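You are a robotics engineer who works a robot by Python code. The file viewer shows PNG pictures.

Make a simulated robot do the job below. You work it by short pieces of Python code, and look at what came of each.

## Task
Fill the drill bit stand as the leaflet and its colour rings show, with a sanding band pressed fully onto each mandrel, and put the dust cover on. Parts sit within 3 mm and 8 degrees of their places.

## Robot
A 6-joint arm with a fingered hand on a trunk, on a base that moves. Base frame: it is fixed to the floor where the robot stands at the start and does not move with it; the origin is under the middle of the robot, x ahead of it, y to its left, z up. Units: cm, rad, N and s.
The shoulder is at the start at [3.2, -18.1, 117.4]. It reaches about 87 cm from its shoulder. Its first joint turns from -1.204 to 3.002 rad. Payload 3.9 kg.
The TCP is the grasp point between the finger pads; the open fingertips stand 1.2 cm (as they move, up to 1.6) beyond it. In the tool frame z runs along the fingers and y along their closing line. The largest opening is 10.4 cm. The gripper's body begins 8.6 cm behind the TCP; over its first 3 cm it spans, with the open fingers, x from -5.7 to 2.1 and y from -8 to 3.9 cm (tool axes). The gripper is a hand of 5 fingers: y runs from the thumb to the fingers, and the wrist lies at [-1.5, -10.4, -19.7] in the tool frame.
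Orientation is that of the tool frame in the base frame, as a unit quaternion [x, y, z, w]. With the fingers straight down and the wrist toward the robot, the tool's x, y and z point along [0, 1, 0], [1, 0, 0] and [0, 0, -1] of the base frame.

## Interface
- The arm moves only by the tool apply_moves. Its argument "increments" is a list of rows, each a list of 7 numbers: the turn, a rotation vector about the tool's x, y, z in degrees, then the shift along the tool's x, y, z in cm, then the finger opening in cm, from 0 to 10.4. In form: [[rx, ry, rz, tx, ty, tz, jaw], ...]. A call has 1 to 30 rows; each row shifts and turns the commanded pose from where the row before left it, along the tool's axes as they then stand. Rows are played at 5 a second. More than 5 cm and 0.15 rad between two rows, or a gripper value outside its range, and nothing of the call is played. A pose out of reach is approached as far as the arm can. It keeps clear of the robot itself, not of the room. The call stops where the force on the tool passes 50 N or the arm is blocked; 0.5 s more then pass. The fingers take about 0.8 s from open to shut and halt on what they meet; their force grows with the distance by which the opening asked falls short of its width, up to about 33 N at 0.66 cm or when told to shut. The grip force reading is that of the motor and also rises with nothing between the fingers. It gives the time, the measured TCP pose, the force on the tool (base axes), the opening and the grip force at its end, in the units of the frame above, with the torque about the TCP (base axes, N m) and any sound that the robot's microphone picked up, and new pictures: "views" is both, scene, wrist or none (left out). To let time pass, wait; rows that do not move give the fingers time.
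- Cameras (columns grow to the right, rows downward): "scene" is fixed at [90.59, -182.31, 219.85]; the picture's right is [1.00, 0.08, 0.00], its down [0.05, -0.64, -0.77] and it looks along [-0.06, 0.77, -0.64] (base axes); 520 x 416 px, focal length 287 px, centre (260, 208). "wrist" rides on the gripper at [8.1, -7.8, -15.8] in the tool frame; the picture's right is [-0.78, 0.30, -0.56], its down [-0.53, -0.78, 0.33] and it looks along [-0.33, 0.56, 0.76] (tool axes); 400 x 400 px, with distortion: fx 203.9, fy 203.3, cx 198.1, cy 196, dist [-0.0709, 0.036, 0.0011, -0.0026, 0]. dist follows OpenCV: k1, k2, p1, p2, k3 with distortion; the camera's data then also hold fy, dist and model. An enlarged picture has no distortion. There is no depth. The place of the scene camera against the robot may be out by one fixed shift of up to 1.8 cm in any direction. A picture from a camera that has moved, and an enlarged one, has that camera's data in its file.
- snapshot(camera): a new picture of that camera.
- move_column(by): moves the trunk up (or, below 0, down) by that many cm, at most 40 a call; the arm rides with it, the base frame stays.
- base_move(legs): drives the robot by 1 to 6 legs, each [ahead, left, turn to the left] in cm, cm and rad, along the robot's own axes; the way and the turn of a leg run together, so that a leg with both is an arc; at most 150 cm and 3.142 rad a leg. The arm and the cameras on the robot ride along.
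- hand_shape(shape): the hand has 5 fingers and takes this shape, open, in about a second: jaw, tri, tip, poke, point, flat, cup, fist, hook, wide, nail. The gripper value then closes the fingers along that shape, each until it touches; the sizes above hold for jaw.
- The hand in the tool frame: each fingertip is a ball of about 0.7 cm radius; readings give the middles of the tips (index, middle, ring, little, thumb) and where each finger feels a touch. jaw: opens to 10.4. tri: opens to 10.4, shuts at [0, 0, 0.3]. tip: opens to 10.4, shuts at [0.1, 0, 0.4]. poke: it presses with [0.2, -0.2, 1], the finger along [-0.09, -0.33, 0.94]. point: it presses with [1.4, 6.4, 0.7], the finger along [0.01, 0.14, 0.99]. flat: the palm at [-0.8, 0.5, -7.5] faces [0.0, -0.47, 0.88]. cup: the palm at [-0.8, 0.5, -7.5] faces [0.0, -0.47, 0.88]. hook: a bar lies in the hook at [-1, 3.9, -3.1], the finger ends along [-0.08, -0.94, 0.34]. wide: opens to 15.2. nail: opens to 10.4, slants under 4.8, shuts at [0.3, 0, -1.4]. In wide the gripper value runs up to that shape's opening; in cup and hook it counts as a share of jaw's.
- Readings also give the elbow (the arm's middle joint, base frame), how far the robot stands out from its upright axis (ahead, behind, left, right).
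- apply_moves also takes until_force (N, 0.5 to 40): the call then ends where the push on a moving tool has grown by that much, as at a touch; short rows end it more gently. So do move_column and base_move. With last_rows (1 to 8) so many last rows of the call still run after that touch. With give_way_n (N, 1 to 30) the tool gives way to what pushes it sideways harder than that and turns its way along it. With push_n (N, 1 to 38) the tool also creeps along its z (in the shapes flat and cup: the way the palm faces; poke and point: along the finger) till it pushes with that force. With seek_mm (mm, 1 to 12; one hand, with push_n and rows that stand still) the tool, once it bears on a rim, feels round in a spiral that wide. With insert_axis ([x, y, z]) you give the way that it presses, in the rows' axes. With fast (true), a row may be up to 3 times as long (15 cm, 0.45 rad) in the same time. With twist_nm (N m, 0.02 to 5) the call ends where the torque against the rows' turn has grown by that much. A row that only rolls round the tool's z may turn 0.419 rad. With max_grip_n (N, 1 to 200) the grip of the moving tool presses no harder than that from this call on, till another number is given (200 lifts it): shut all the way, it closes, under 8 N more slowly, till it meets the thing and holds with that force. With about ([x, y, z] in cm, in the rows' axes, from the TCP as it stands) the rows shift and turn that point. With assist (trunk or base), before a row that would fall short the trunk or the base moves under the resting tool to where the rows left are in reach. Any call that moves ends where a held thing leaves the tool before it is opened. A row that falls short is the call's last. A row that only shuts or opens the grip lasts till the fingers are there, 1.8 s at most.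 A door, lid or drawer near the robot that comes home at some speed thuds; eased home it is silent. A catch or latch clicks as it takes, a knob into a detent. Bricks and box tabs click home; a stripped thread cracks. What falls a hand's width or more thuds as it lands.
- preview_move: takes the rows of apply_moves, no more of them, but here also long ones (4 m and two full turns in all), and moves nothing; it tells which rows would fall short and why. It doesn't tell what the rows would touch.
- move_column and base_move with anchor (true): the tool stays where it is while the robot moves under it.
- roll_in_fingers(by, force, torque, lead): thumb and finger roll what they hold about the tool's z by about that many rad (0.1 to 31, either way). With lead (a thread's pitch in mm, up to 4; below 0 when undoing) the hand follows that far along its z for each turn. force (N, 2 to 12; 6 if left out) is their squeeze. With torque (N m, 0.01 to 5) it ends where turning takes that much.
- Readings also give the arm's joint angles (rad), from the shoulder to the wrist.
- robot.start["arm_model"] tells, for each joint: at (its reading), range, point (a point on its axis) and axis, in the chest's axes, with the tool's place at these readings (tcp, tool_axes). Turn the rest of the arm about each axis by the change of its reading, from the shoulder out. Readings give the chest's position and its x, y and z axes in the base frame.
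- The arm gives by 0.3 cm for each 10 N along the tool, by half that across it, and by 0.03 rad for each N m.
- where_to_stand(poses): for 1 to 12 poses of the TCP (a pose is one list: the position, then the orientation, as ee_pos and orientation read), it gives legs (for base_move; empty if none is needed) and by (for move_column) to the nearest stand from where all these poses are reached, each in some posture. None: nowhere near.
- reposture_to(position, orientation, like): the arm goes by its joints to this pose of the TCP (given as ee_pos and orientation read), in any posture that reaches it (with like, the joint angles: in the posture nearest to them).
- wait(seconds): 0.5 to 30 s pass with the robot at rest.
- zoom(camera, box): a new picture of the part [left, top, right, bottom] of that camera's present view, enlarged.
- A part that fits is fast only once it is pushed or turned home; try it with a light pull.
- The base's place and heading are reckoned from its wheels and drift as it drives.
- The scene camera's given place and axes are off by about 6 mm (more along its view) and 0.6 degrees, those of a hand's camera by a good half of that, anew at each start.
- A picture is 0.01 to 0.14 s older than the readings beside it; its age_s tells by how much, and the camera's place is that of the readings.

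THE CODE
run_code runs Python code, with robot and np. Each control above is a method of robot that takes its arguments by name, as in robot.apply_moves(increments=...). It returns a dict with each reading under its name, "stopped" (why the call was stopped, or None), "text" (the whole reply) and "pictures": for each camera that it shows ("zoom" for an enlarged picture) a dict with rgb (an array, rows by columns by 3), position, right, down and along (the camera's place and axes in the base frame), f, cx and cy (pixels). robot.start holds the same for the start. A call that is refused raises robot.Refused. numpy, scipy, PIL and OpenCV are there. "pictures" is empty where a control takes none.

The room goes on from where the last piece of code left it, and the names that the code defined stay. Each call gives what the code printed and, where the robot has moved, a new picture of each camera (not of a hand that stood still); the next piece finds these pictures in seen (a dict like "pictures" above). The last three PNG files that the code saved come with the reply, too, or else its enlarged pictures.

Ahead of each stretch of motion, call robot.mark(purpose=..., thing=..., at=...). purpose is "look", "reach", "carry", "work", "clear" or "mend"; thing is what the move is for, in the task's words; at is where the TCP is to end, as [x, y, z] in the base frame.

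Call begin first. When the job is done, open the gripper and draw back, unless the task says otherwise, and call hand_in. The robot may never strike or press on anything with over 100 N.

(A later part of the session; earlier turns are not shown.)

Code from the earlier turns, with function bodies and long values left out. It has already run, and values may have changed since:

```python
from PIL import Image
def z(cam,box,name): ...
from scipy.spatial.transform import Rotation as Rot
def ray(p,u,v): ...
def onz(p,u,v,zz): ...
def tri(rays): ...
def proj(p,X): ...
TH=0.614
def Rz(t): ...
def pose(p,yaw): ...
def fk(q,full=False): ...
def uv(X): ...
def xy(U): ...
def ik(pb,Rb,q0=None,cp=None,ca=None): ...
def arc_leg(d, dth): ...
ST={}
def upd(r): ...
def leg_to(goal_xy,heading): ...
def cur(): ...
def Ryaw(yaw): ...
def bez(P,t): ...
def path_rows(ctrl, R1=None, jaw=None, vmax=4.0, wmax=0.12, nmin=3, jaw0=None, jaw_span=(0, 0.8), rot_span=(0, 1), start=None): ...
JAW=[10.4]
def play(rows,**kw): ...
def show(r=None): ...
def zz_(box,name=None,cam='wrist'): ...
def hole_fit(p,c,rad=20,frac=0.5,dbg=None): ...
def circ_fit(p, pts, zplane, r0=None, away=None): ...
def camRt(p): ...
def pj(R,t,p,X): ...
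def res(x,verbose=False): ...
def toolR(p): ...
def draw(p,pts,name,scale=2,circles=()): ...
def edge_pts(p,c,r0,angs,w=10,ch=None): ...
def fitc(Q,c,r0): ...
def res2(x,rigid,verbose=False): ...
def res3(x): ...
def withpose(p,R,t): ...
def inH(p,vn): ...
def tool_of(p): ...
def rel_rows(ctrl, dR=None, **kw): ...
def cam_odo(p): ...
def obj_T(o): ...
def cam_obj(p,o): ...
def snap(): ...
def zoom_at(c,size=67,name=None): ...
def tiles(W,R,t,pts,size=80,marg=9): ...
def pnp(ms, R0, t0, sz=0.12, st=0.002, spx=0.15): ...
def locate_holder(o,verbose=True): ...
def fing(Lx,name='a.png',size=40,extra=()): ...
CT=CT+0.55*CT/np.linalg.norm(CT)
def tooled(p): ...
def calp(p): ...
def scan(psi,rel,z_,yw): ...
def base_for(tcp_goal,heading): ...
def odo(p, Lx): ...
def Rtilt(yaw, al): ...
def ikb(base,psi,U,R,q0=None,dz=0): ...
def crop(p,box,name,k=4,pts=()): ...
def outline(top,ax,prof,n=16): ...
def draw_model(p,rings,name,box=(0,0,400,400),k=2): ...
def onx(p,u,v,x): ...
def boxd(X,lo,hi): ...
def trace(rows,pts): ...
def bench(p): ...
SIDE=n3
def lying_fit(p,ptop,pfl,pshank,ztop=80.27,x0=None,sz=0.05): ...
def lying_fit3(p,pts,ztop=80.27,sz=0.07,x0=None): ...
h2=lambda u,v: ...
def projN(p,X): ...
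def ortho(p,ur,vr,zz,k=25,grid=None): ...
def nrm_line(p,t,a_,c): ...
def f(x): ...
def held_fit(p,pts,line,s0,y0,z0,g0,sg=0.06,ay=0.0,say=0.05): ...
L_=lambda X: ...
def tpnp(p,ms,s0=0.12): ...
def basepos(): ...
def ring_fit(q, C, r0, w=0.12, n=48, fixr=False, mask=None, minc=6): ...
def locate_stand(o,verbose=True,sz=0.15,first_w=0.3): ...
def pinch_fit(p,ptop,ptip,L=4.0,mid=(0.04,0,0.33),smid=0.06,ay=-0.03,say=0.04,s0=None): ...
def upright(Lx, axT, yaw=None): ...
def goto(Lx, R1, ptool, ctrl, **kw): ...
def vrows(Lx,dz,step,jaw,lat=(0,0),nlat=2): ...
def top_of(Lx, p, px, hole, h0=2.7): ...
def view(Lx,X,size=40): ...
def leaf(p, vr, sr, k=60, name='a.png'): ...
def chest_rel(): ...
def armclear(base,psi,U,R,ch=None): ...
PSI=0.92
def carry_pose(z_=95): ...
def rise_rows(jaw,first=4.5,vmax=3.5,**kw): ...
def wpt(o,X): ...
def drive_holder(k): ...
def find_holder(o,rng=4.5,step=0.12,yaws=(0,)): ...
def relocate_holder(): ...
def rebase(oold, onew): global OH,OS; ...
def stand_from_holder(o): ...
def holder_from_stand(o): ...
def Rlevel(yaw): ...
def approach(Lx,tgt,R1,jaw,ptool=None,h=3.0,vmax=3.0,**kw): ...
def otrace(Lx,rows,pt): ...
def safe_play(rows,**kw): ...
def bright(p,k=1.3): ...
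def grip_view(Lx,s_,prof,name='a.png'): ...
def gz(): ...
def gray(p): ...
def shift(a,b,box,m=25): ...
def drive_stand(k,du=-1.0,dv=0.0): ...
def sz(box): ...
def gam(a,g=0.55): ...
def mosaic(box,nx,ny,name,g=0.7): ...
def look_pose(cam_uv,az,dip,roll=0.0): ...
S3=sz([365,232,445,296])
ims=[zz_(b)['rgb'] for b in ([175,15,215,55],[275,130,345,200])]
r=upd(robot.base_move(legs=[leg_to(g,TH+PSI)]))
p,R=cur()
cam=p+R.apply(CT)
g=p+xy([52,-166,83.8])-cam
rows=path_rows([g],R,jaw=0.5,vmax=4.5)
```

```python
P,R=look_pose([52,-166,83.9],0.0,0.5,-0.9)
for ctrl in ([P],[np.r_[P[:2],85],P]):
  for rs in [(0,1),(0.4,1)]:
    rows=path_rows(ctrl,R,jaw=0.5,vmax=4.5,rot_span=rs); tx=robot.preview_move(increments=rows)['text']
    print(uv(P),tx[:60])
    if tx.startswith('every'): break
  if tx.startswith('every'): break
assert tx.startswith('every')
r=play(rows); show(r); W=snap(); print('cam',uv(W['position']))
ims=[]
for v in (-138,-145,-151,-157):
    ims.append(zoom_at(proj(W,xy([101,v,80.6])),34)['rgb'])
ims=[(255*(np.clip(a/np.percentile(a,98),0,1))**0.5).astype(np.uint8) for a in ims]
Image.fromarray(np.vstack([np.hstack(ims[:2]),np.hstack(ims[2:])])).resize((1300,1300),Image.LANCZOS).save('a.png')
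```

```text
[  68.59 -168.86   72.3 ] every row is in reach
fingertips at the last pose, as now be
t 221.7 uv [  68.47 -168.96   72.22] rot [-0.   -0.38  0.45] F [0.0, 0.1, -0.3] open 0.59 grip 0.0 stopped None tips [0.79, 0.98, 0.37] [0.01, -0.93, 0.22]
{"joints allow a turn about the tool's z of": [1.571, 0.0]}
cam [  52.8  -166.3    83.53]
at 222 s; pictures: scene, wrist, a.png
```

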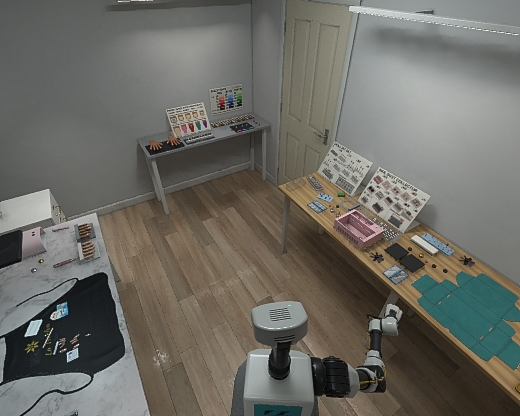

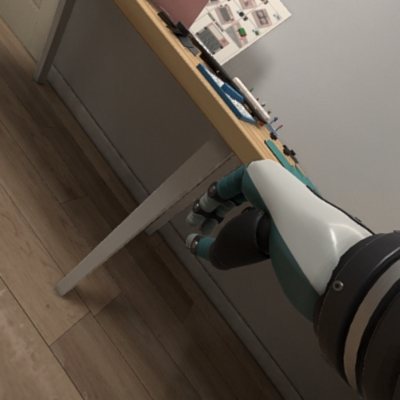

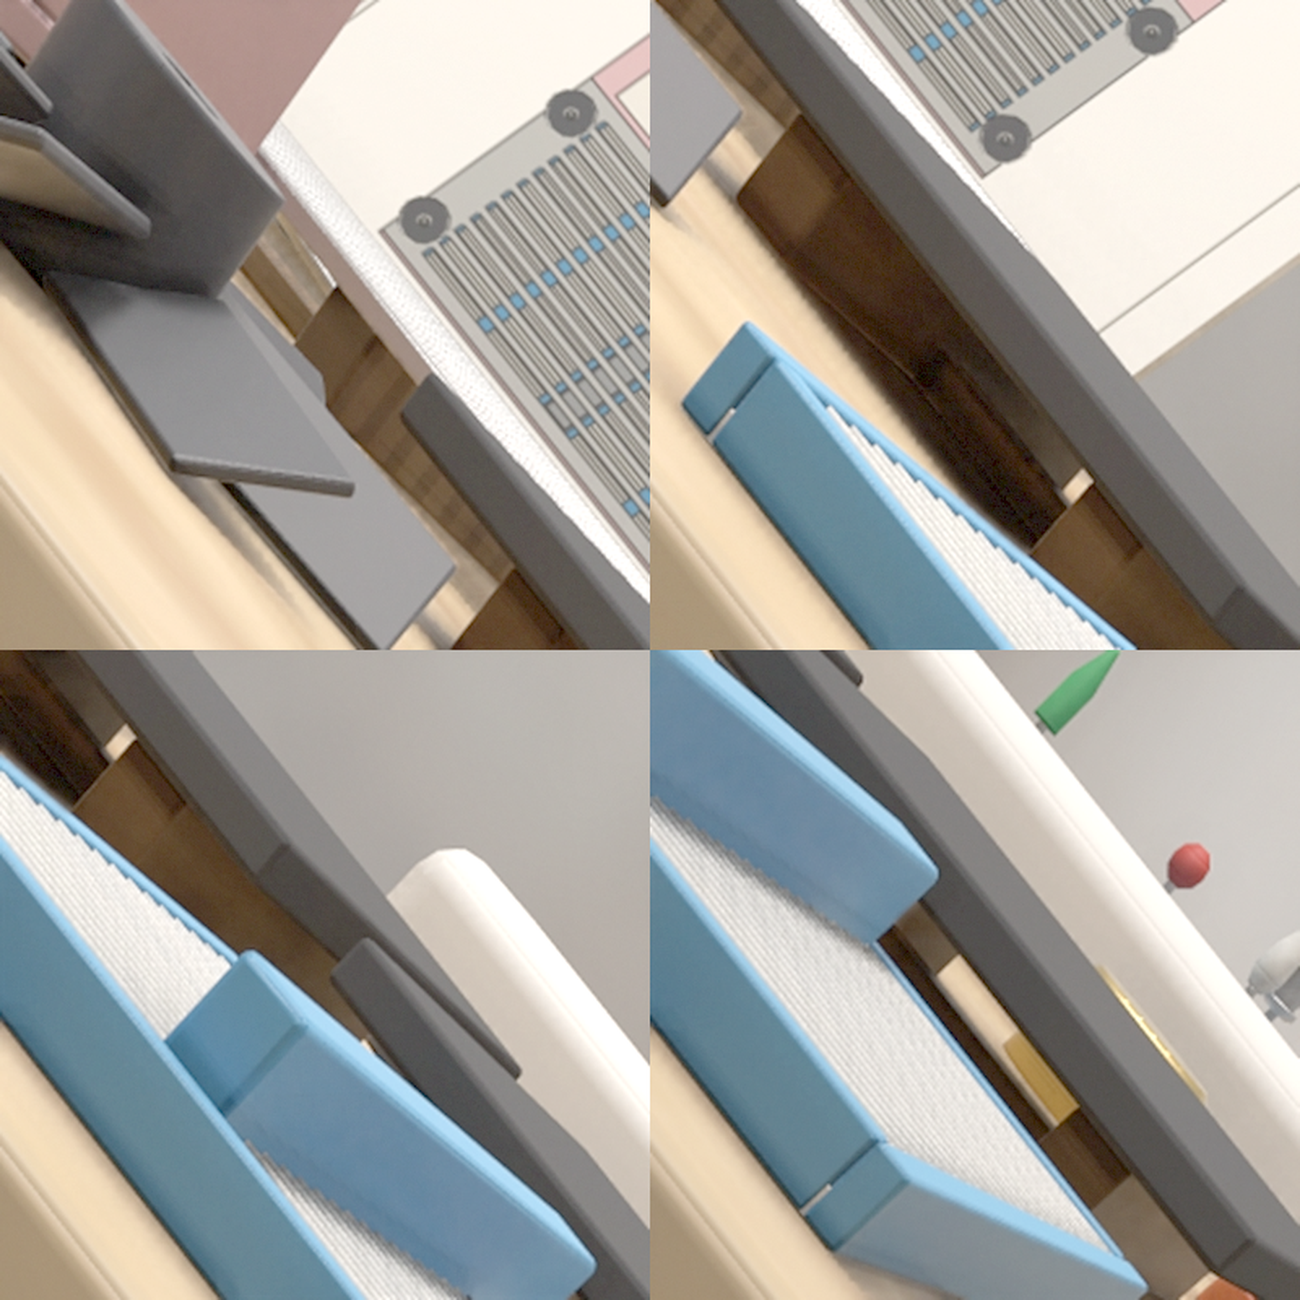

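```python
gC,RC=carry_pose(); p,R=cur()
robot.mark(purpose="mend",thing="dropped second mandrel",at=[float(v) for v in xy([104,-122,95])])
rows=path_rows([gC],RC,jaw=1.2,vmax=4.5); tx=robot.preview_move(increments=rows)['text']; assert tx.startswith('every'),tx
r=play(rows); show(r)
r=upd(robot.base_move(legs=[leg_to(base_for(xy([104,-122,95]),TH+PSI),TH+PSI)])); show(r); print(basepos())
W=snap()
im=np.vstack([np.hstack([zz_([l,t,l+133,t+133])['rgb'] for l in (0,133)]) for t in (0,133,266)])
Image.fromarray(gam(im,0.7)).resize((1100,1650),Image.LANCZOS).save('a.png')
```

```text
t 223.7 uv [  63.12 -170.46   94.98] rot [0.   0.   0.39] F [-0.3, -0.4, 0.2] open 1.14 grip 0.0 stopped None tips [0.76, 1.2, 0.38] [0.05, -1.25, 0.36]
{"joints allow a turn about the tool's z of": [1.92, -1.396]}
t 228.7 uv [ 103.47 -121.37   94.85] rot [-0.    0.    0.39] F [0.5, 0.0, 0.2] open 1.14 grip 0.0 stopped None tips [0.76, 1.2, 0.38] [0.05, -1.25, 0.36]
(array([  26.38, -124.03]), 0.925)
at 229 s; pictures: scene, wrist, a.png
```

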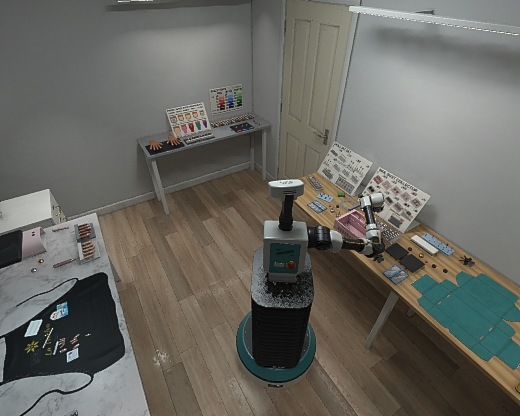

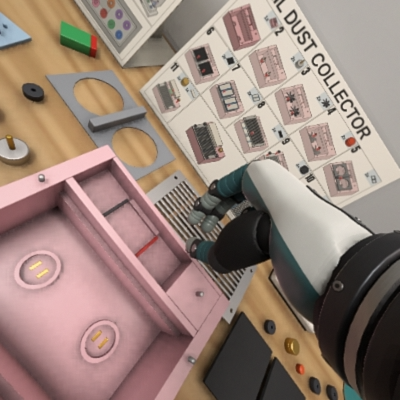

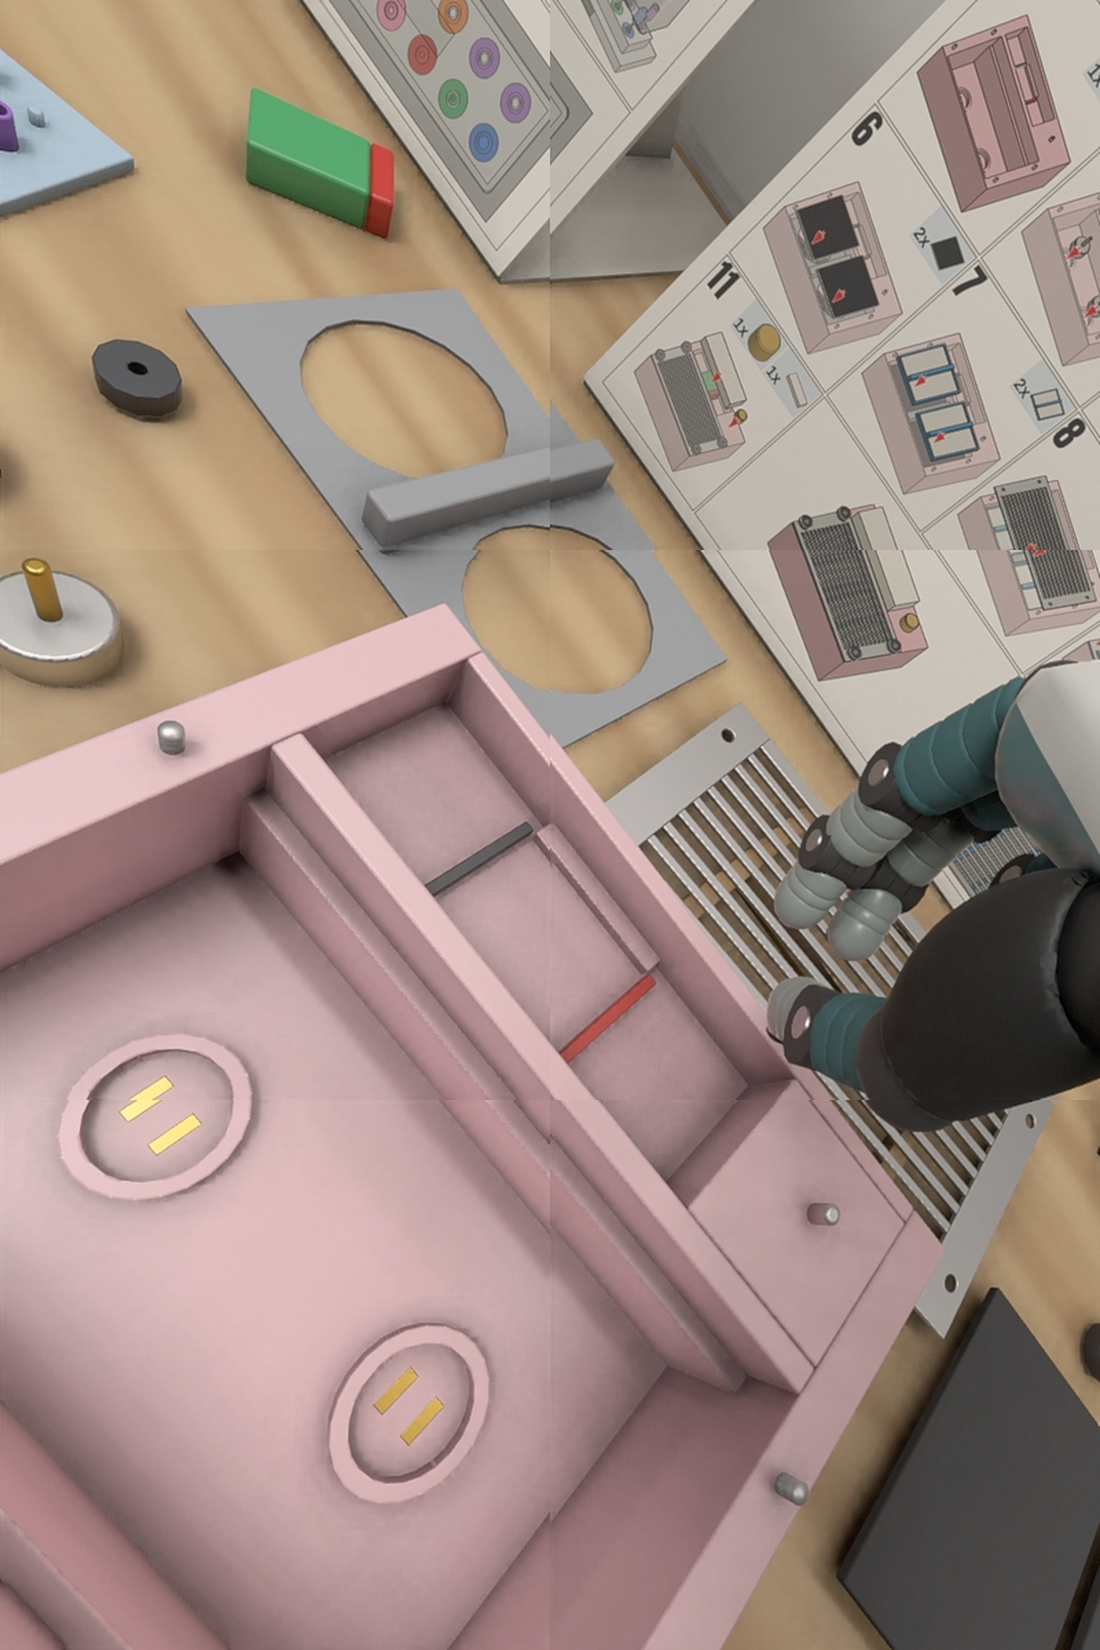

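```python
gv=tooled(zoom_at((213,226),90)); Image.fromarray(gam(gv['rgb'],0.7)).resize((1200,1200),Image.LANCZOS).save('a.png')
for t_ in ST['fingertips']: print(t_,proj(gv,np.array(t_))*3)
Image.fromarray(SIDE['rgb']).resize((1200,1200),Image.LANCZOS).save('b.png')
```

```text
[0.76, 1.2, 0.38] [343.97 509.22]
[-0.89, 1.27, 0.39] [507.23 603.73]
[-2.53, -0.65, -5.52] [1195.61  788.92]
[-3.58, -0.87, -6.17] [1392.93  883.07]
[0.05, -1.25, 0.36] [320.73 836.52]
at 229 s; pictures: a.png, b.png
```

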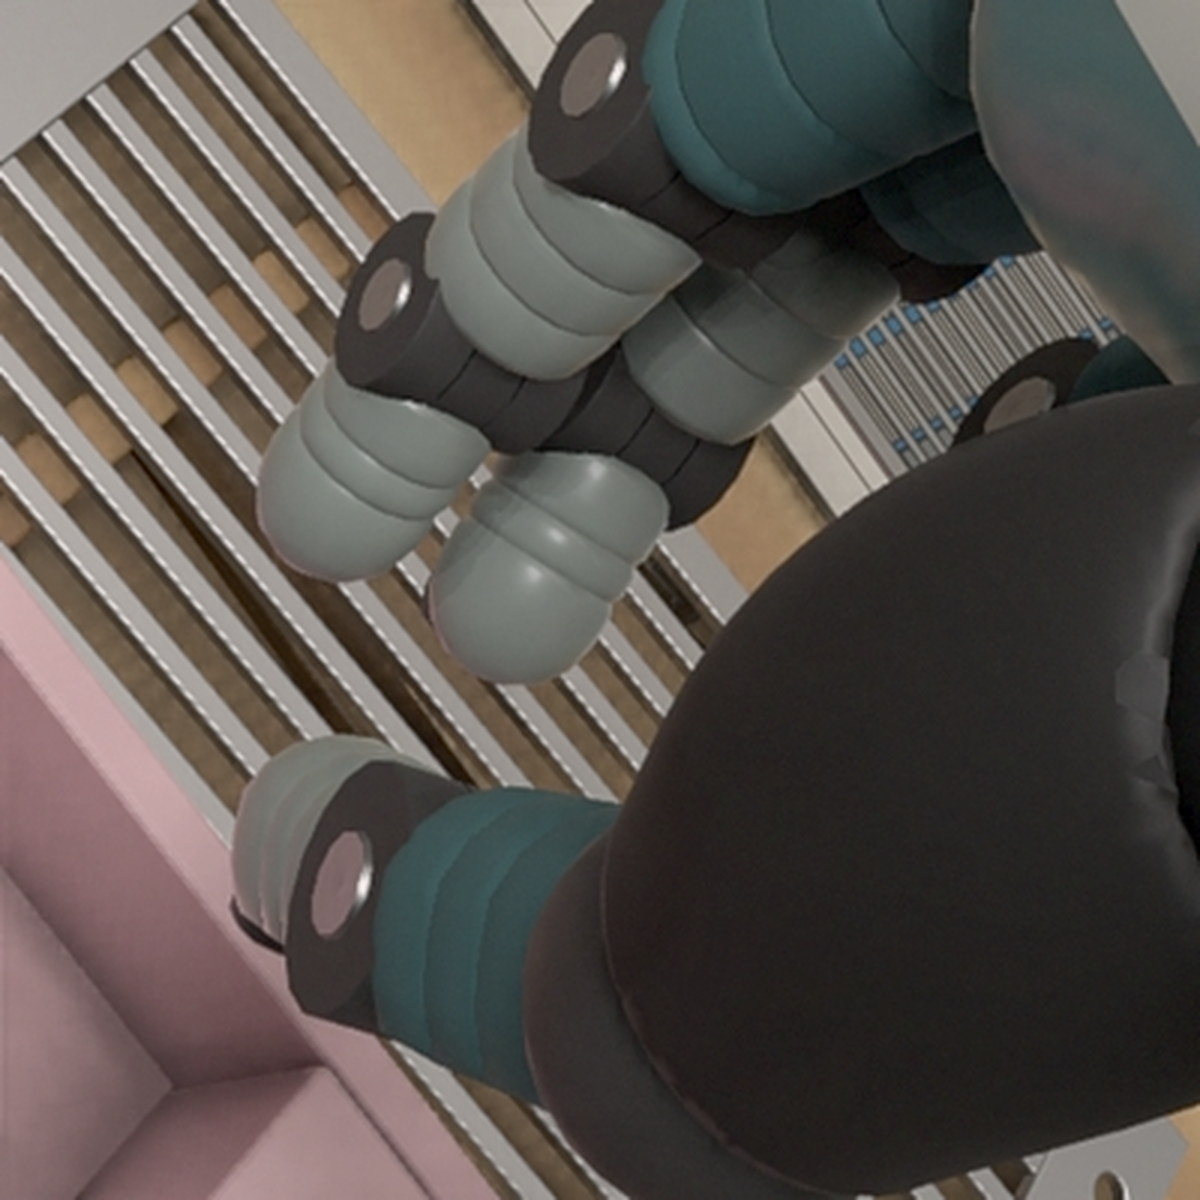

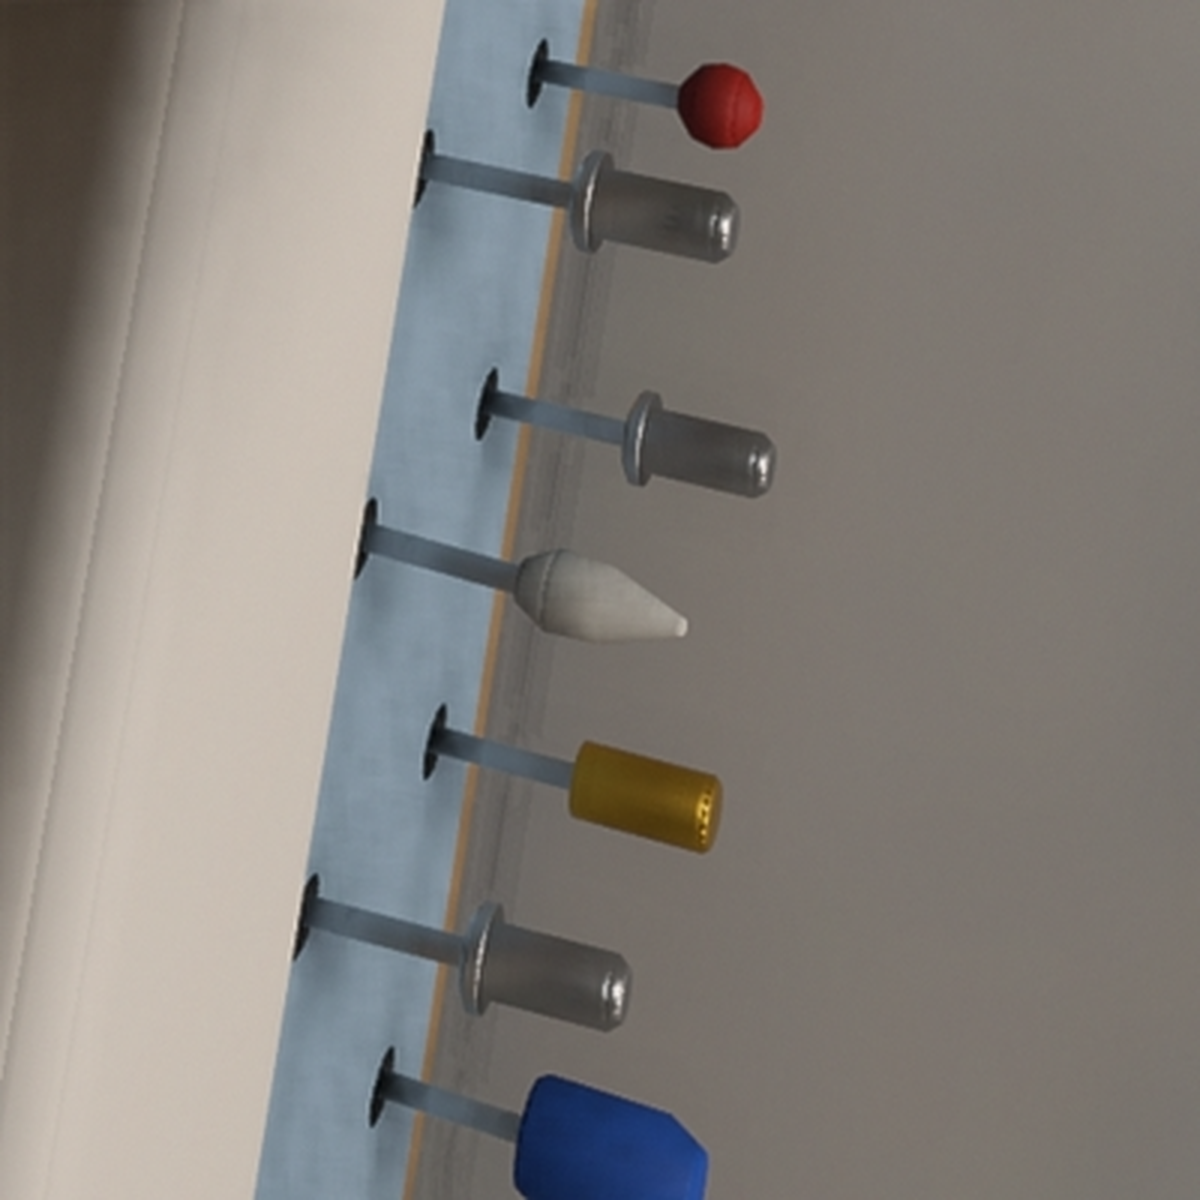

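```python
for n,px,x_ in [('iDIP',(385,293),0.8+0.75),('iPIP',(593,73),0.8+0.85),('tIP',(340,883),0.9)]:
    print(n,onx(gv,px[0]/3,px[1]/3,x_))
ims=[zoom_at(c,30)['rgb'] for c in ((219,226),(195,230))]
ims=[(255*(np.clip(a/np.percentile(a,98),0,1))**0.5).astype(np.uint8) for a in ims]
Image.fromarray(np.hstack(ims)).resize((1400,700),Image.LANCZOS).save('a.png')
im=np.vstack([np.hstack([zz_([l,t,l+60,t+60])['rgb'] for l in (140,195)]) for t in (165,260)])
Image.fromarray(gam(im,0.55)).resize((1200,1200),Image.LANCZOS).save('b.png')
```

```text
iDIP [ 1.55  2.39 -0.67]
iPIP [ 1.65  3.42 -2.96]
tIP [ 0.9  -2.36 -1.74]
at 229 s; pictures: a.png, b.png
```

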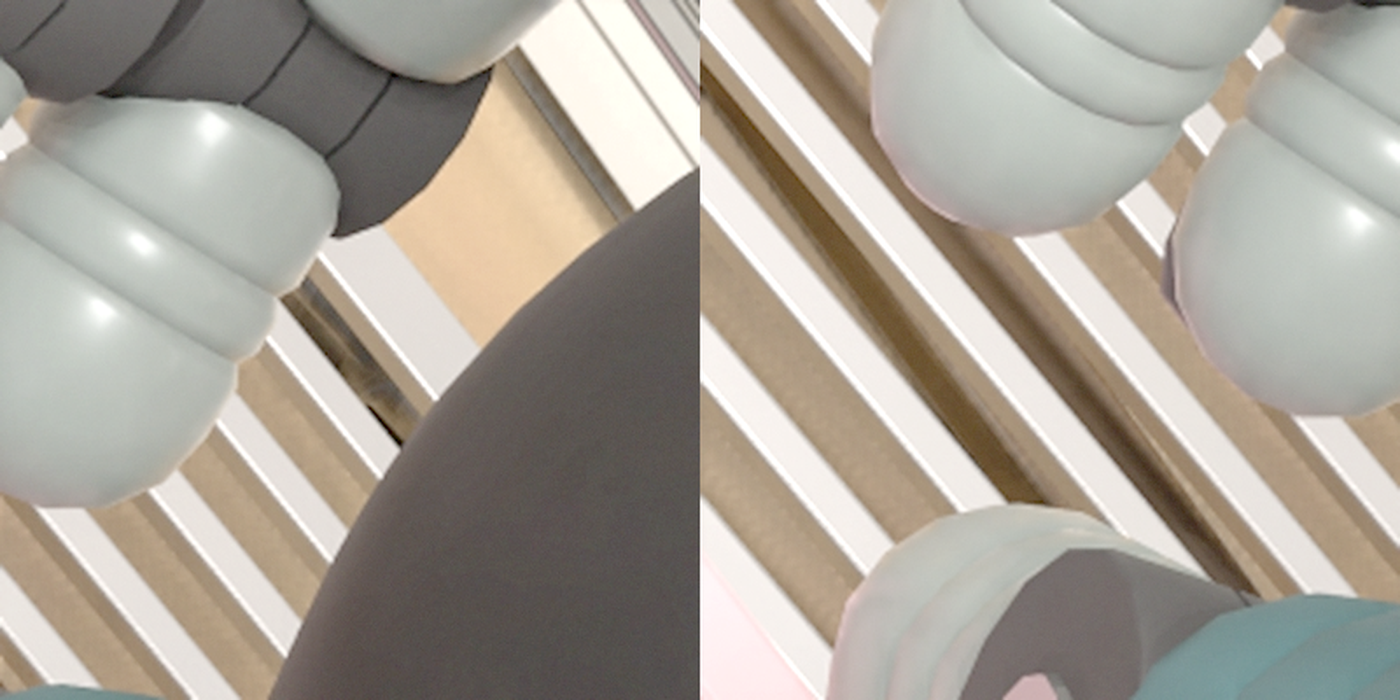

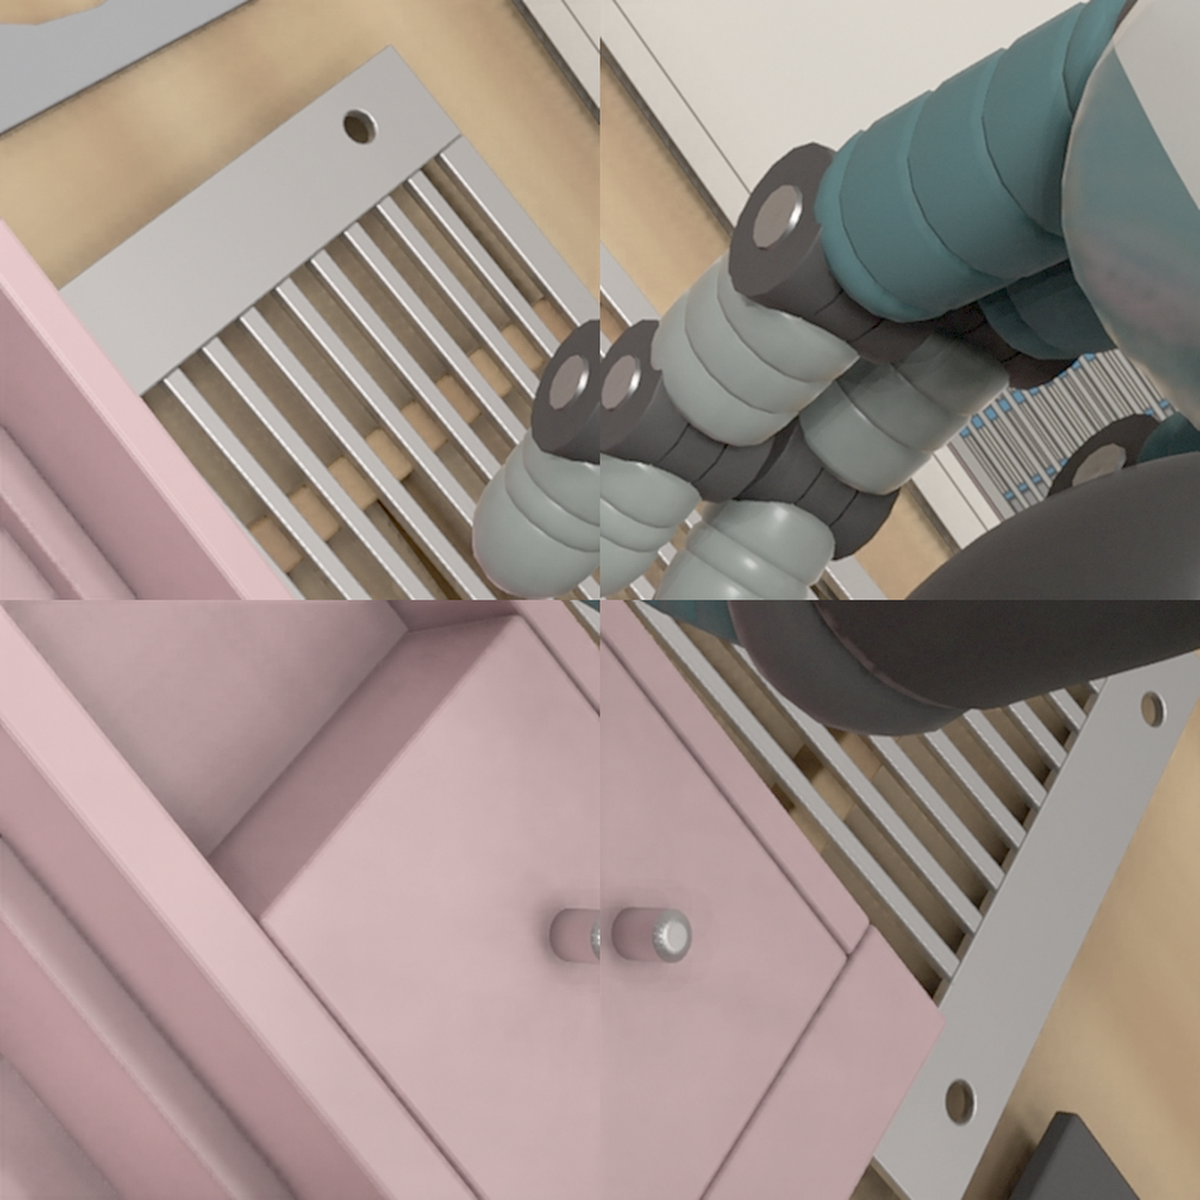

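```python
pz=zoom_at((221,228),20); X=onz(pz,200,200,80.4); print(uv(X))
a=pz['rgb']; a=(255*(np.clip(a/np.percentile(a,90),0,1))**0.6).astype(np.uint8)
Image.fromarray(a).resize((900,900),Image.BICUBIC).save('a.png')
S4=sz([370,212,410,244]); Image.fromarray(gam(S4['rgb'],0.7)).resize((1040,832),Image.LANCZOS).save('b.png')
```

```text
[ 118.27 -128.71   80.4 ]
at 229 s; pictures: a.png, b.png
```

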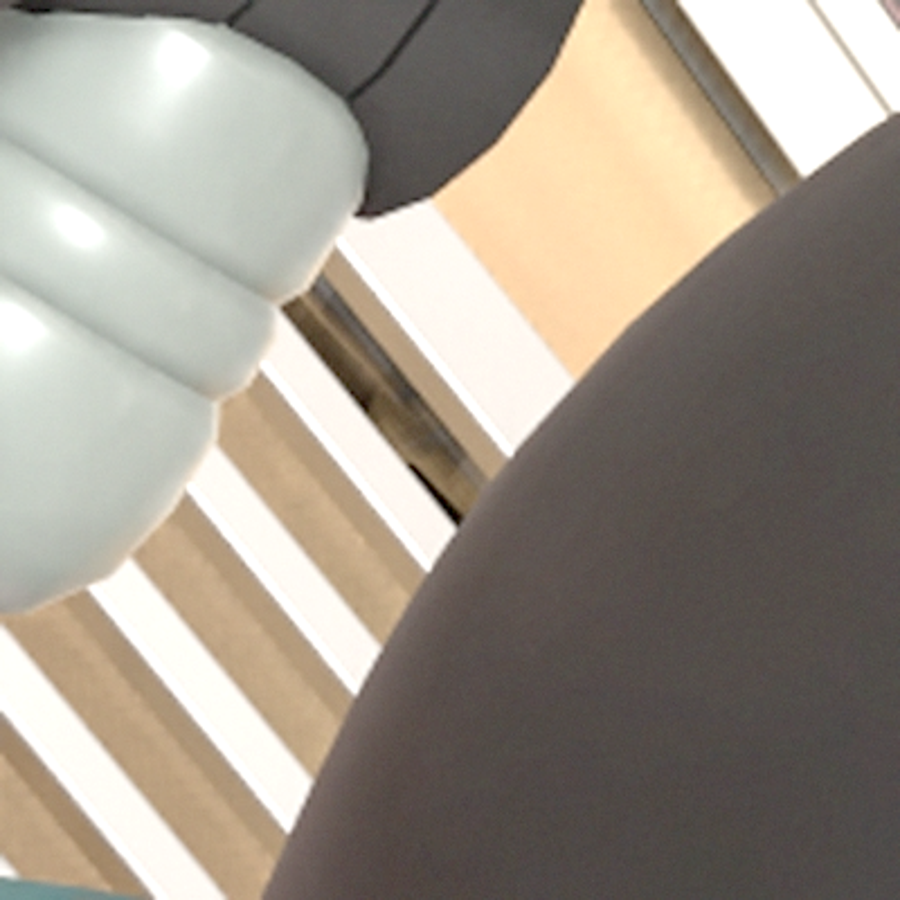

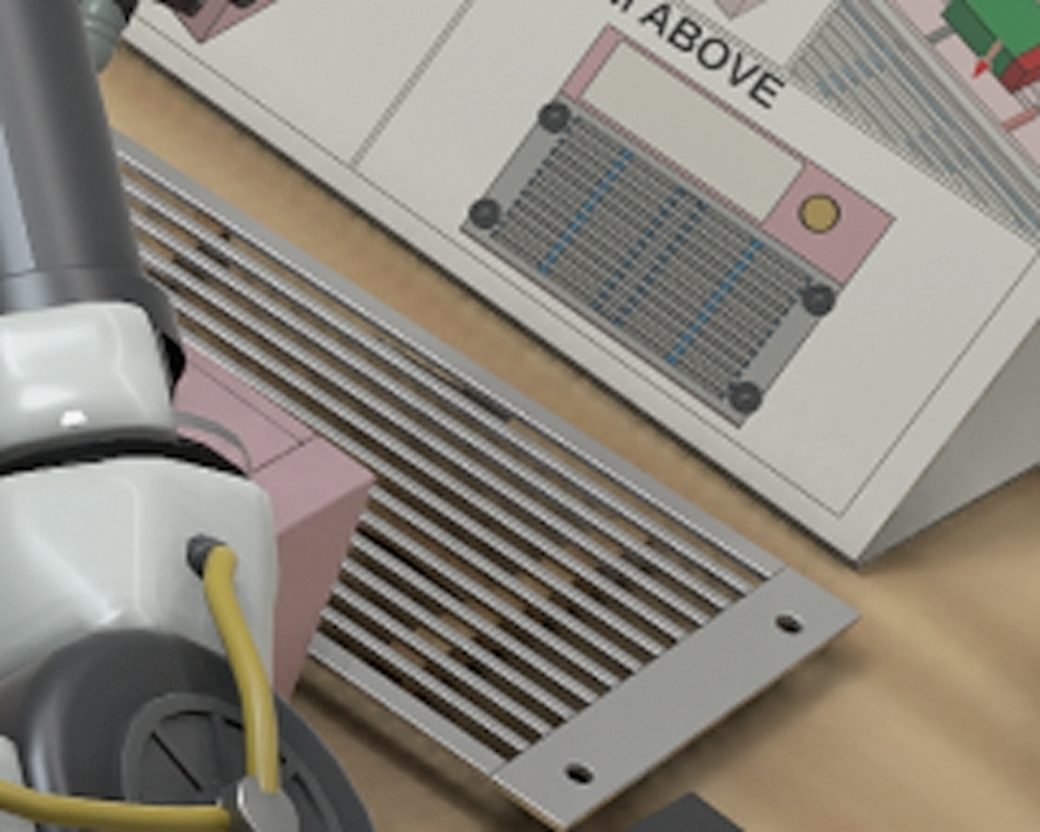

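```python
g=xy([112,-133,95]); robot.mark(purpose="mend",thing="dropped second mandrel under the grille",at=[float(v) for v in g])
W0=snap()
r=upd(robot.base_move(legs=[leg_to(base_for(g,TH+PSI),TH+PSI)])); show(r); print(basepos())
W=snap(); Wb=bench(W); print('cam',Wb['position'])
Image.fromarray(gam(ortho(Wb,(98,128),(-150,-106),81.3,k=32,grid=2),0.7)).save('a.png')
pz=zoom_at(proj(W,xy([118.3,-127.5,80.4])),40); a=pz['rgb']; a=(255*(np.clip(a/np.percentile(a,90),0,1))**0.6).astype(np.uint8)
Image.fromarray(a).resize((1000,1000),Image.BICUBIC).save('b.png')
```

```text
t 230.7 uv [ 112.22 -132.75   94.78] rot [0.   0.01 0.39] F [1.1, -0.2, 0.0] open 1.14 grip 0.1 stopped None tips [0.76, 1.2, 0.38] [0.05, -1.25, 0.36]
(array([  35.44, -135.19]), 0.915)
cam [ 101.21 -127.91  111.31]
at 231 s; pictures: scene, wrist, a.png, b.png
```

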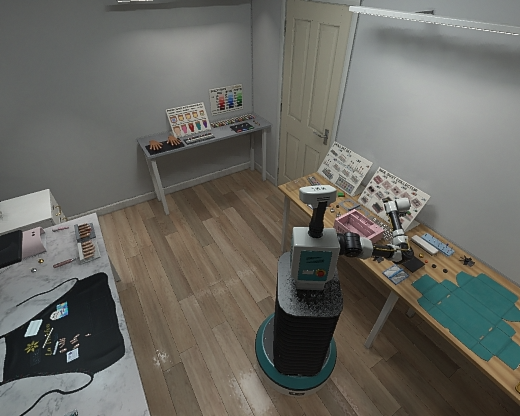

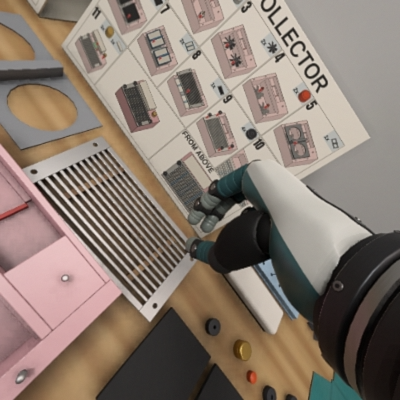

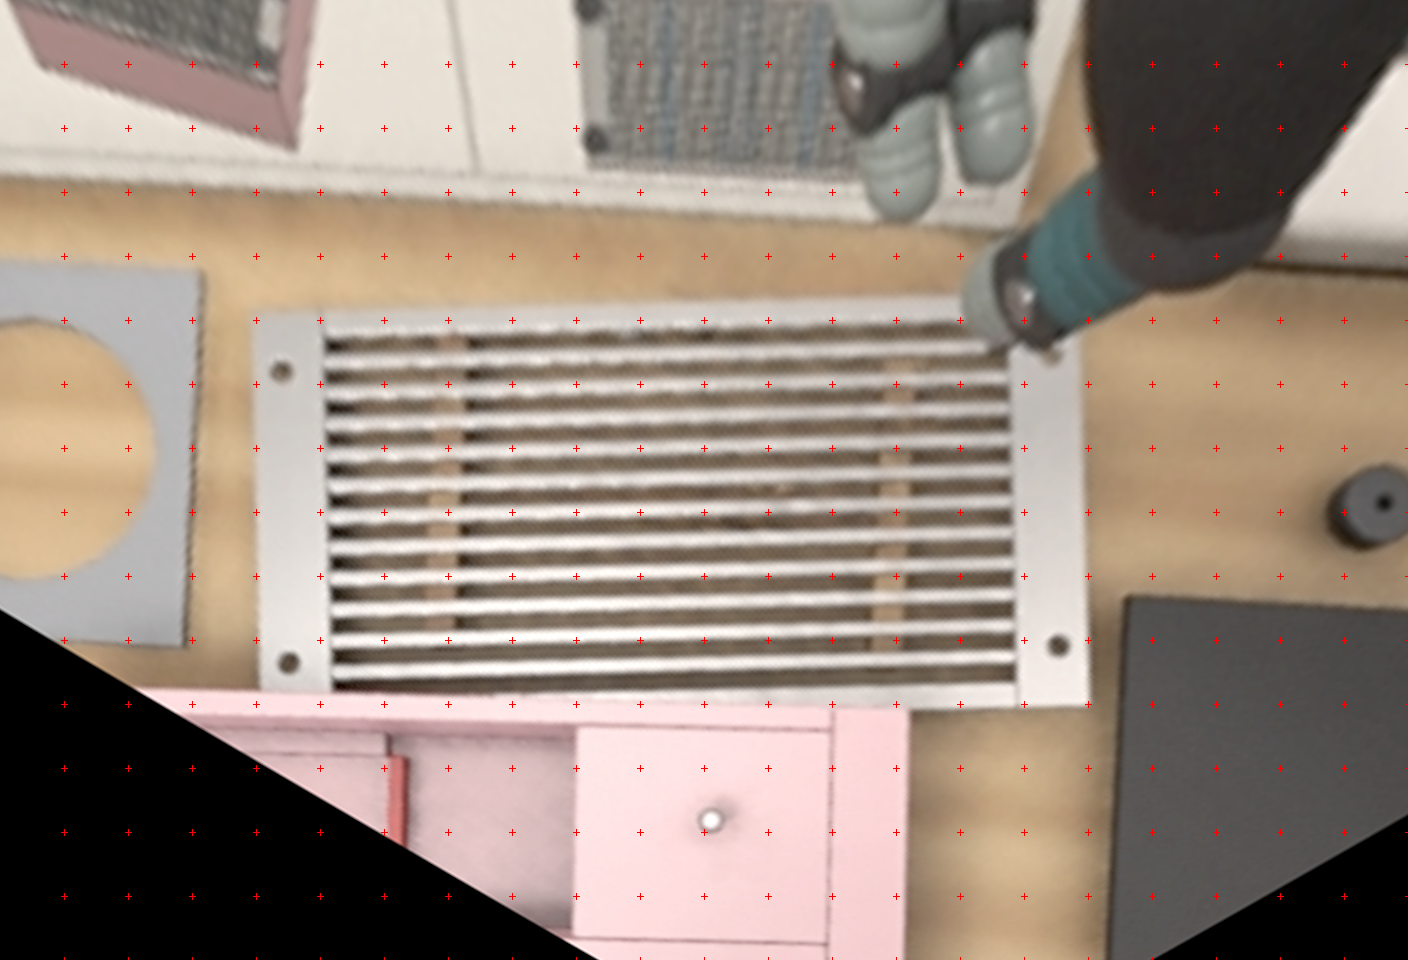

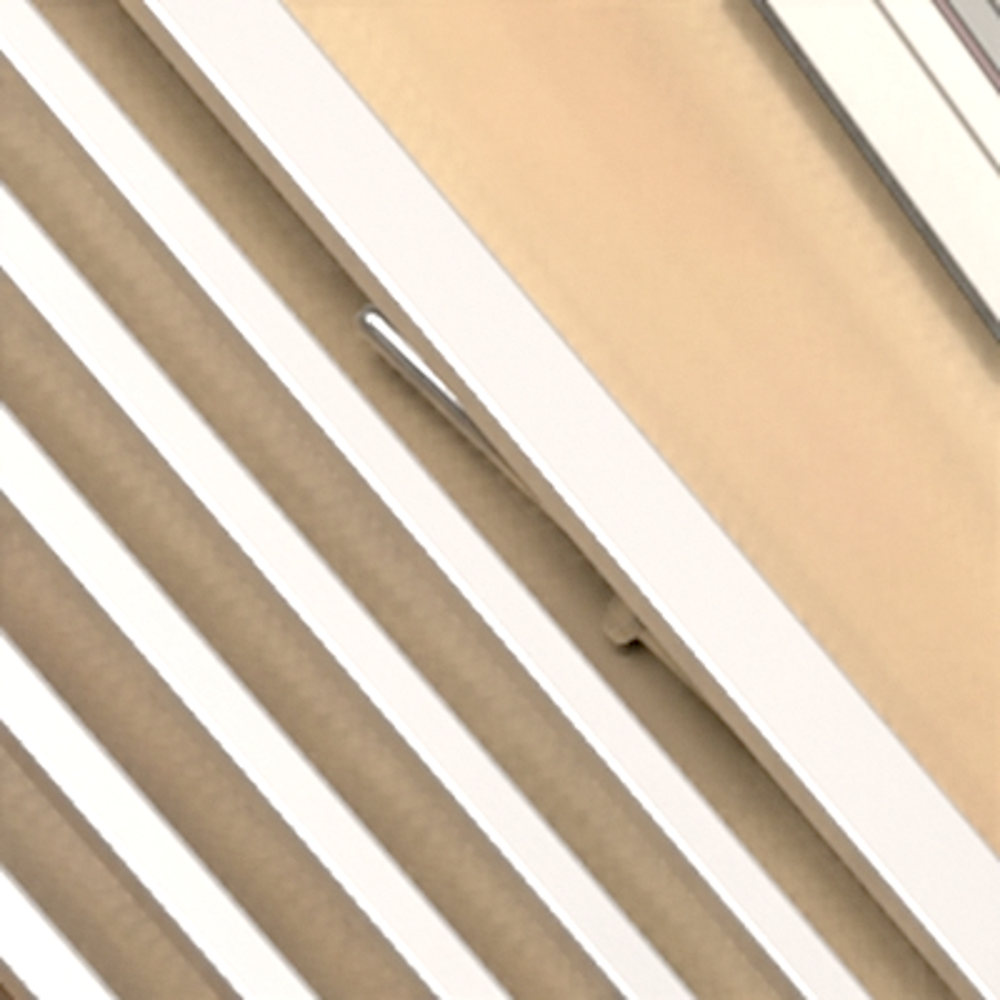

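```python
import linecache
am=robot.start['arm_model']
print([(j['range']) for j in am['joints']] if isinstance(am,dict) and 'joints' in am else am)
print('tip',uv(onz(pz,370*0.4,318*0.4,80.75)),'flange front',uv(onz(pz,618*0.4,630*0.4,80.6)))
def Rx_(a): return Rot.from_rotvec([a,0,0])
for base in [(35.4,-135.2),(40,-130),(42,-126),(44,-124)]:
    print(base,'|',armclear(base,0.915,[116.3,-121.5,82.2],Ryaw(0)*Rx_(0.25)),'|',armclear(base,0.915,[112.8,-121.5,82.2],Ryaw(0)*Rx_(0.25)),'|',armclear(base,0.915,[118.3,-128.8,79.6],Rtilt(0,-0.2)))
print(Rz(-TH).apply((Ryaw(0)*Rx_(0.25)).apply([0,-3,0])))
```

```text
{'at': [0.7299, 0.75852, 0.0, 2.20749, 0.86568, -2.019, 0.4681], 'range': [[-1.15192, 2.96706], [-0.40143, 2.56563], [0.0, 0.0], [0.03491, 2.51327], [-2.86234, 2.86234], [-2.00713, 2.00713], [-3.00197, 3.00197]], 'point': [[3.83, -10.77, 0.13], [3.83, -17.74, 0.16], [8.64, -24.59, -5.19], [22.09, -40.57, -15.65], [27.59, -38.23, -7.45], [36.06, -35.24, 12.1], [39.73, -35.27, 8.0]], 'axis': [[-0.0003, -1.0, 0.0033], [-0.7443, -0.002, -0.6678], [0.0, 0.0, 0.0], [-0.4596, -0.724, 0.5144], [0.3104, 0.4117, 0.8568], [0.3358, -0.8907, 0.3063], [0.667, -0.0048, -0.7451]], 'slides': [False, False, False, False, False, False, False], 'tcp': [48.13, -33.86, -6.68], 'tool_axes': [[0.0004, 1.0, -0.0061], [0.9964, 0.0001, 0.0843], [0.0843, -0.0061, -0.9964]]}
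tip [ 118.13 -126.05   80.75] flange front [ 118.2  -128.65   80.6 ]
(35.4, -135.2) | q2 0.47 q4 0.19 e0.5 box 15.8 tab 22.4 | q2 0.49 q4 0.79 e0.0 box 11.1 tab 18.1 | q2 0.69 q4 0.97 e0.0 box 10.5 tab 14.2
(40, -130) | q2 0.60 q4 1.06 e0.0 box 9.2 tab 16.2 | q2 0.62 q4 1.30 e0.0 box 7.7 tab 14.2 | q2 0.89 q4 1.37 e0.0 box 10.8 tab 14.3
(42, -126) | q2 0.73 q4 1.30 e0.0 box 8.5 tab 15.3 | q2 0.77 q4 1.51 e0.0 box 8.5 tab 14.4 | q2 1.10 q4 1.51 e0.0 box 11.0 tab 17.1
(44, -124) | q2 0.82 q4 1.46 e0.0 box 9.1 tab 15.5 | q2 0.88 q4 1.65 e0.0 box 10.4 tab 15.7 | q2 1.45 q4 1.60 e0.0 box 11.0 tab 17.1
[-2.91  0.    0.74]
at 231 s; pictures: none, as the robot has not moved
```

```python
def ikq(base,psi,U,R,q0=None):
    cpb,cab=chest_rel(); Bh=Rz(TH+psi); cp=xy([base[0],base[1],0])+Bh.apply(cpb); ca=Bh.as_matrix()@cab
    q,e,pts=ik(xy(U),R.as_matrix(),q0=np.array([0.6,0.7,0,1.25,0.4,-1.25,0.4]) if q0 is None else q0,cp=cp,ca=ca)
    return q,e,np.array([uv(x) for x in pts])
for psi in (0.92,0.5,0.1):
 for base in [(35,-55),(38,-40),(40,-25),(45,-15),(45,0)]:
  for yw in (0.0,0.4):
    q=None; ok=True; qs=[]
    for t in np.linspace(0,1,8):
        R=Rtilt(yw,1.36*t); U=np.array([112.5,-51.3,93-8*t**3])
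        q,e,pts=ikq(base,psi,U,R,q); ok&=e<0.05; qs.append(q)
    if ok: print(psi,base,yw,np.round(q,2),'maxstep',np.abs(np.diff(qs,axis=0)).max().round(2),'elbow',pts[3].round(0),'wrist',pts[5].round(0),'cam',uv(xy(U)+R.apply(CT)).round(0))
```

```text
0.92 (35, -55) 0.4 [ 0.6   0.35  0.    0.86 -1.14 -1.19  0.23] maxstep 0.29 elbow [ 71. -56.  92.] wrist [ 95. -38.  91.] cam [ 98. -38.  80.]
0.5 (38, -40) 0.0 [ 1.02  0.09  0.    0.2  -1.46 -1.28  0.53] maxstep 0.45 elbow [ 75. -43. 100.] wrist [102. -32.  91.] cam [104. -33.  80.]
0.5 (38, -40) 0.4 [ 0.58  0.14  0.    0.98 -1.31 -0.94  0.11] maxstep 0.33 elbow [ 67. -50.  90.] wrist [ 95. -38.  91.] cam [ 98. -38.  80.]
0.5 (40, -25) 0.0 [ 0.62  0.32  0.    0.86 -1.17 -1.19  0.23] maxstep 0.29 elbow [ 72. -40.  92.] wrist [102. -32.  91.] cam [104. -33.  80.]
0.5 (40, -25) 0.4 [ 0.31  0.44  0.    1.26 -0.97 -0.89  0.06] maxstep 0.36 elbow [ 66. -47.  89.] wrist [ 95. -38.  91.] cam [ 98. -38.  80.]
0.1 (38, -40) 0.4 [ 0.91 -0.21  0.    0.38 -1.82 -0.82  0.45] maxstep 0.42 elbow [ 68. -48.  98.] wrist [ 95. -38.  91.] cam [ 98. -38.  80.]
0.1 (40, -25) 0.4 [ 0.66  0.    0.    0.86 -1.46 -0.62  0.12] maxstep 0.49 elbow [ 65. -41.  91.] wrist [ 95. -38.  91.] cam [ 98. -38.  80.]
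0.1 (45, -15) 0.0 [ 0.71  0.08  0.    0.77 -1.42 -0.95  0.22] maxstep 0.33 elbow [ 72. -33.  93.] wrist [102. -32.  91.] cam [104. -33.  80.]
0.1 (45, -15) 0.4 [ 0.46  0.18  0.    1.16 -1.13 -0.57 -0.1 ] maxstep 0.49 elbow [ 65. -37.  88.] wrist [ 95. -38.  91.] cam [ 98. -38.  80.]
0.1 (45, 0) 0.0 [ 0.75  0.34  0.    0.61 -1.33 -0.72  0.32] maxstep 0.46 elbow [ 72. -26.  95.] wrist [102. -32.  91.] cam [104. -33.  80.]
at 231 s; pictures: none, as the robot has not moved
```

```python
robot.mark(purpose="mend",thing="draw the grille off the dropped mandrel",at=[float(v) for v in xy([116.5,-121.5,82.3])])
r=upd(robot.base_move(legs=[leg_to(xy([40.5,-130,0]),TH+PSI)])); show(r); print(basepos())
r=upd(robot.hand_shape(shape='nail')); JAW[0]=10.4
RH=Ryaw(0)*Rx_(0.25); IDX=np.array([0.1,3.1,0.35])
g=xy([119.55,-121.5,84.0])-RH.apply(IDX)
r=safe_play(path_rows([g+[0,0,4],g],RH,jaw=4.8,vmax=3,jaw_span=(0,0.6))); print(r['fingertips'])
W=snap(); Wb=bench(W); Rt,tt=tool_of(Wb); print('index',tt+Rt@np.array(r['fingertips'][0]),'thumb',tt+Rt@np.array(r['fingertips'][4]),'cam',Wb['position'])
G=bench(zz_([100,120,300,320])); Image.fromarray(gam(ortho(G,(108,126),(-134,-112),81.4,k=55,grid=1),0.7)).save('a.png')
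```

```text
t 232.3 uv [ 117.1  -127.32   94.8 ] rot [0.   0.   0.39] F [-0.2, 0.4, -0.8] open 1.14 grip 0.1 stopped None tips [0.76, 1.2, 0.38] [0.05, -1.25, 0.36]
(array([  39.77, -130.76]), 0.927)
t 235.2 uv [ 116.84 -121.58   84.88] rot [-0.    0.24  0.  ] F [0.1, -0.5, -0.1] open 5.28 grip 3.1 stopped None tips [0.14, 3.13, -1.15] [0.11, -3.17, -1.03]
{"joints allow a turn about the tool's z of": [0.873, -1.047]}
[[0.14, 3.13, -1.15], [-0.88, -0.39, -4.86], [-2.53, -0.67, -5.61], [-3.73, -0.77, -6.22], [0.11, -3.17, -1.03]]
index [ 120.16 -121.4    85.31] thumb [ 114.02 -121.44   86.71] cam [ 112.62 -112.83  102.95]
at 235 s; pictures: scene, wrist, a.png
```

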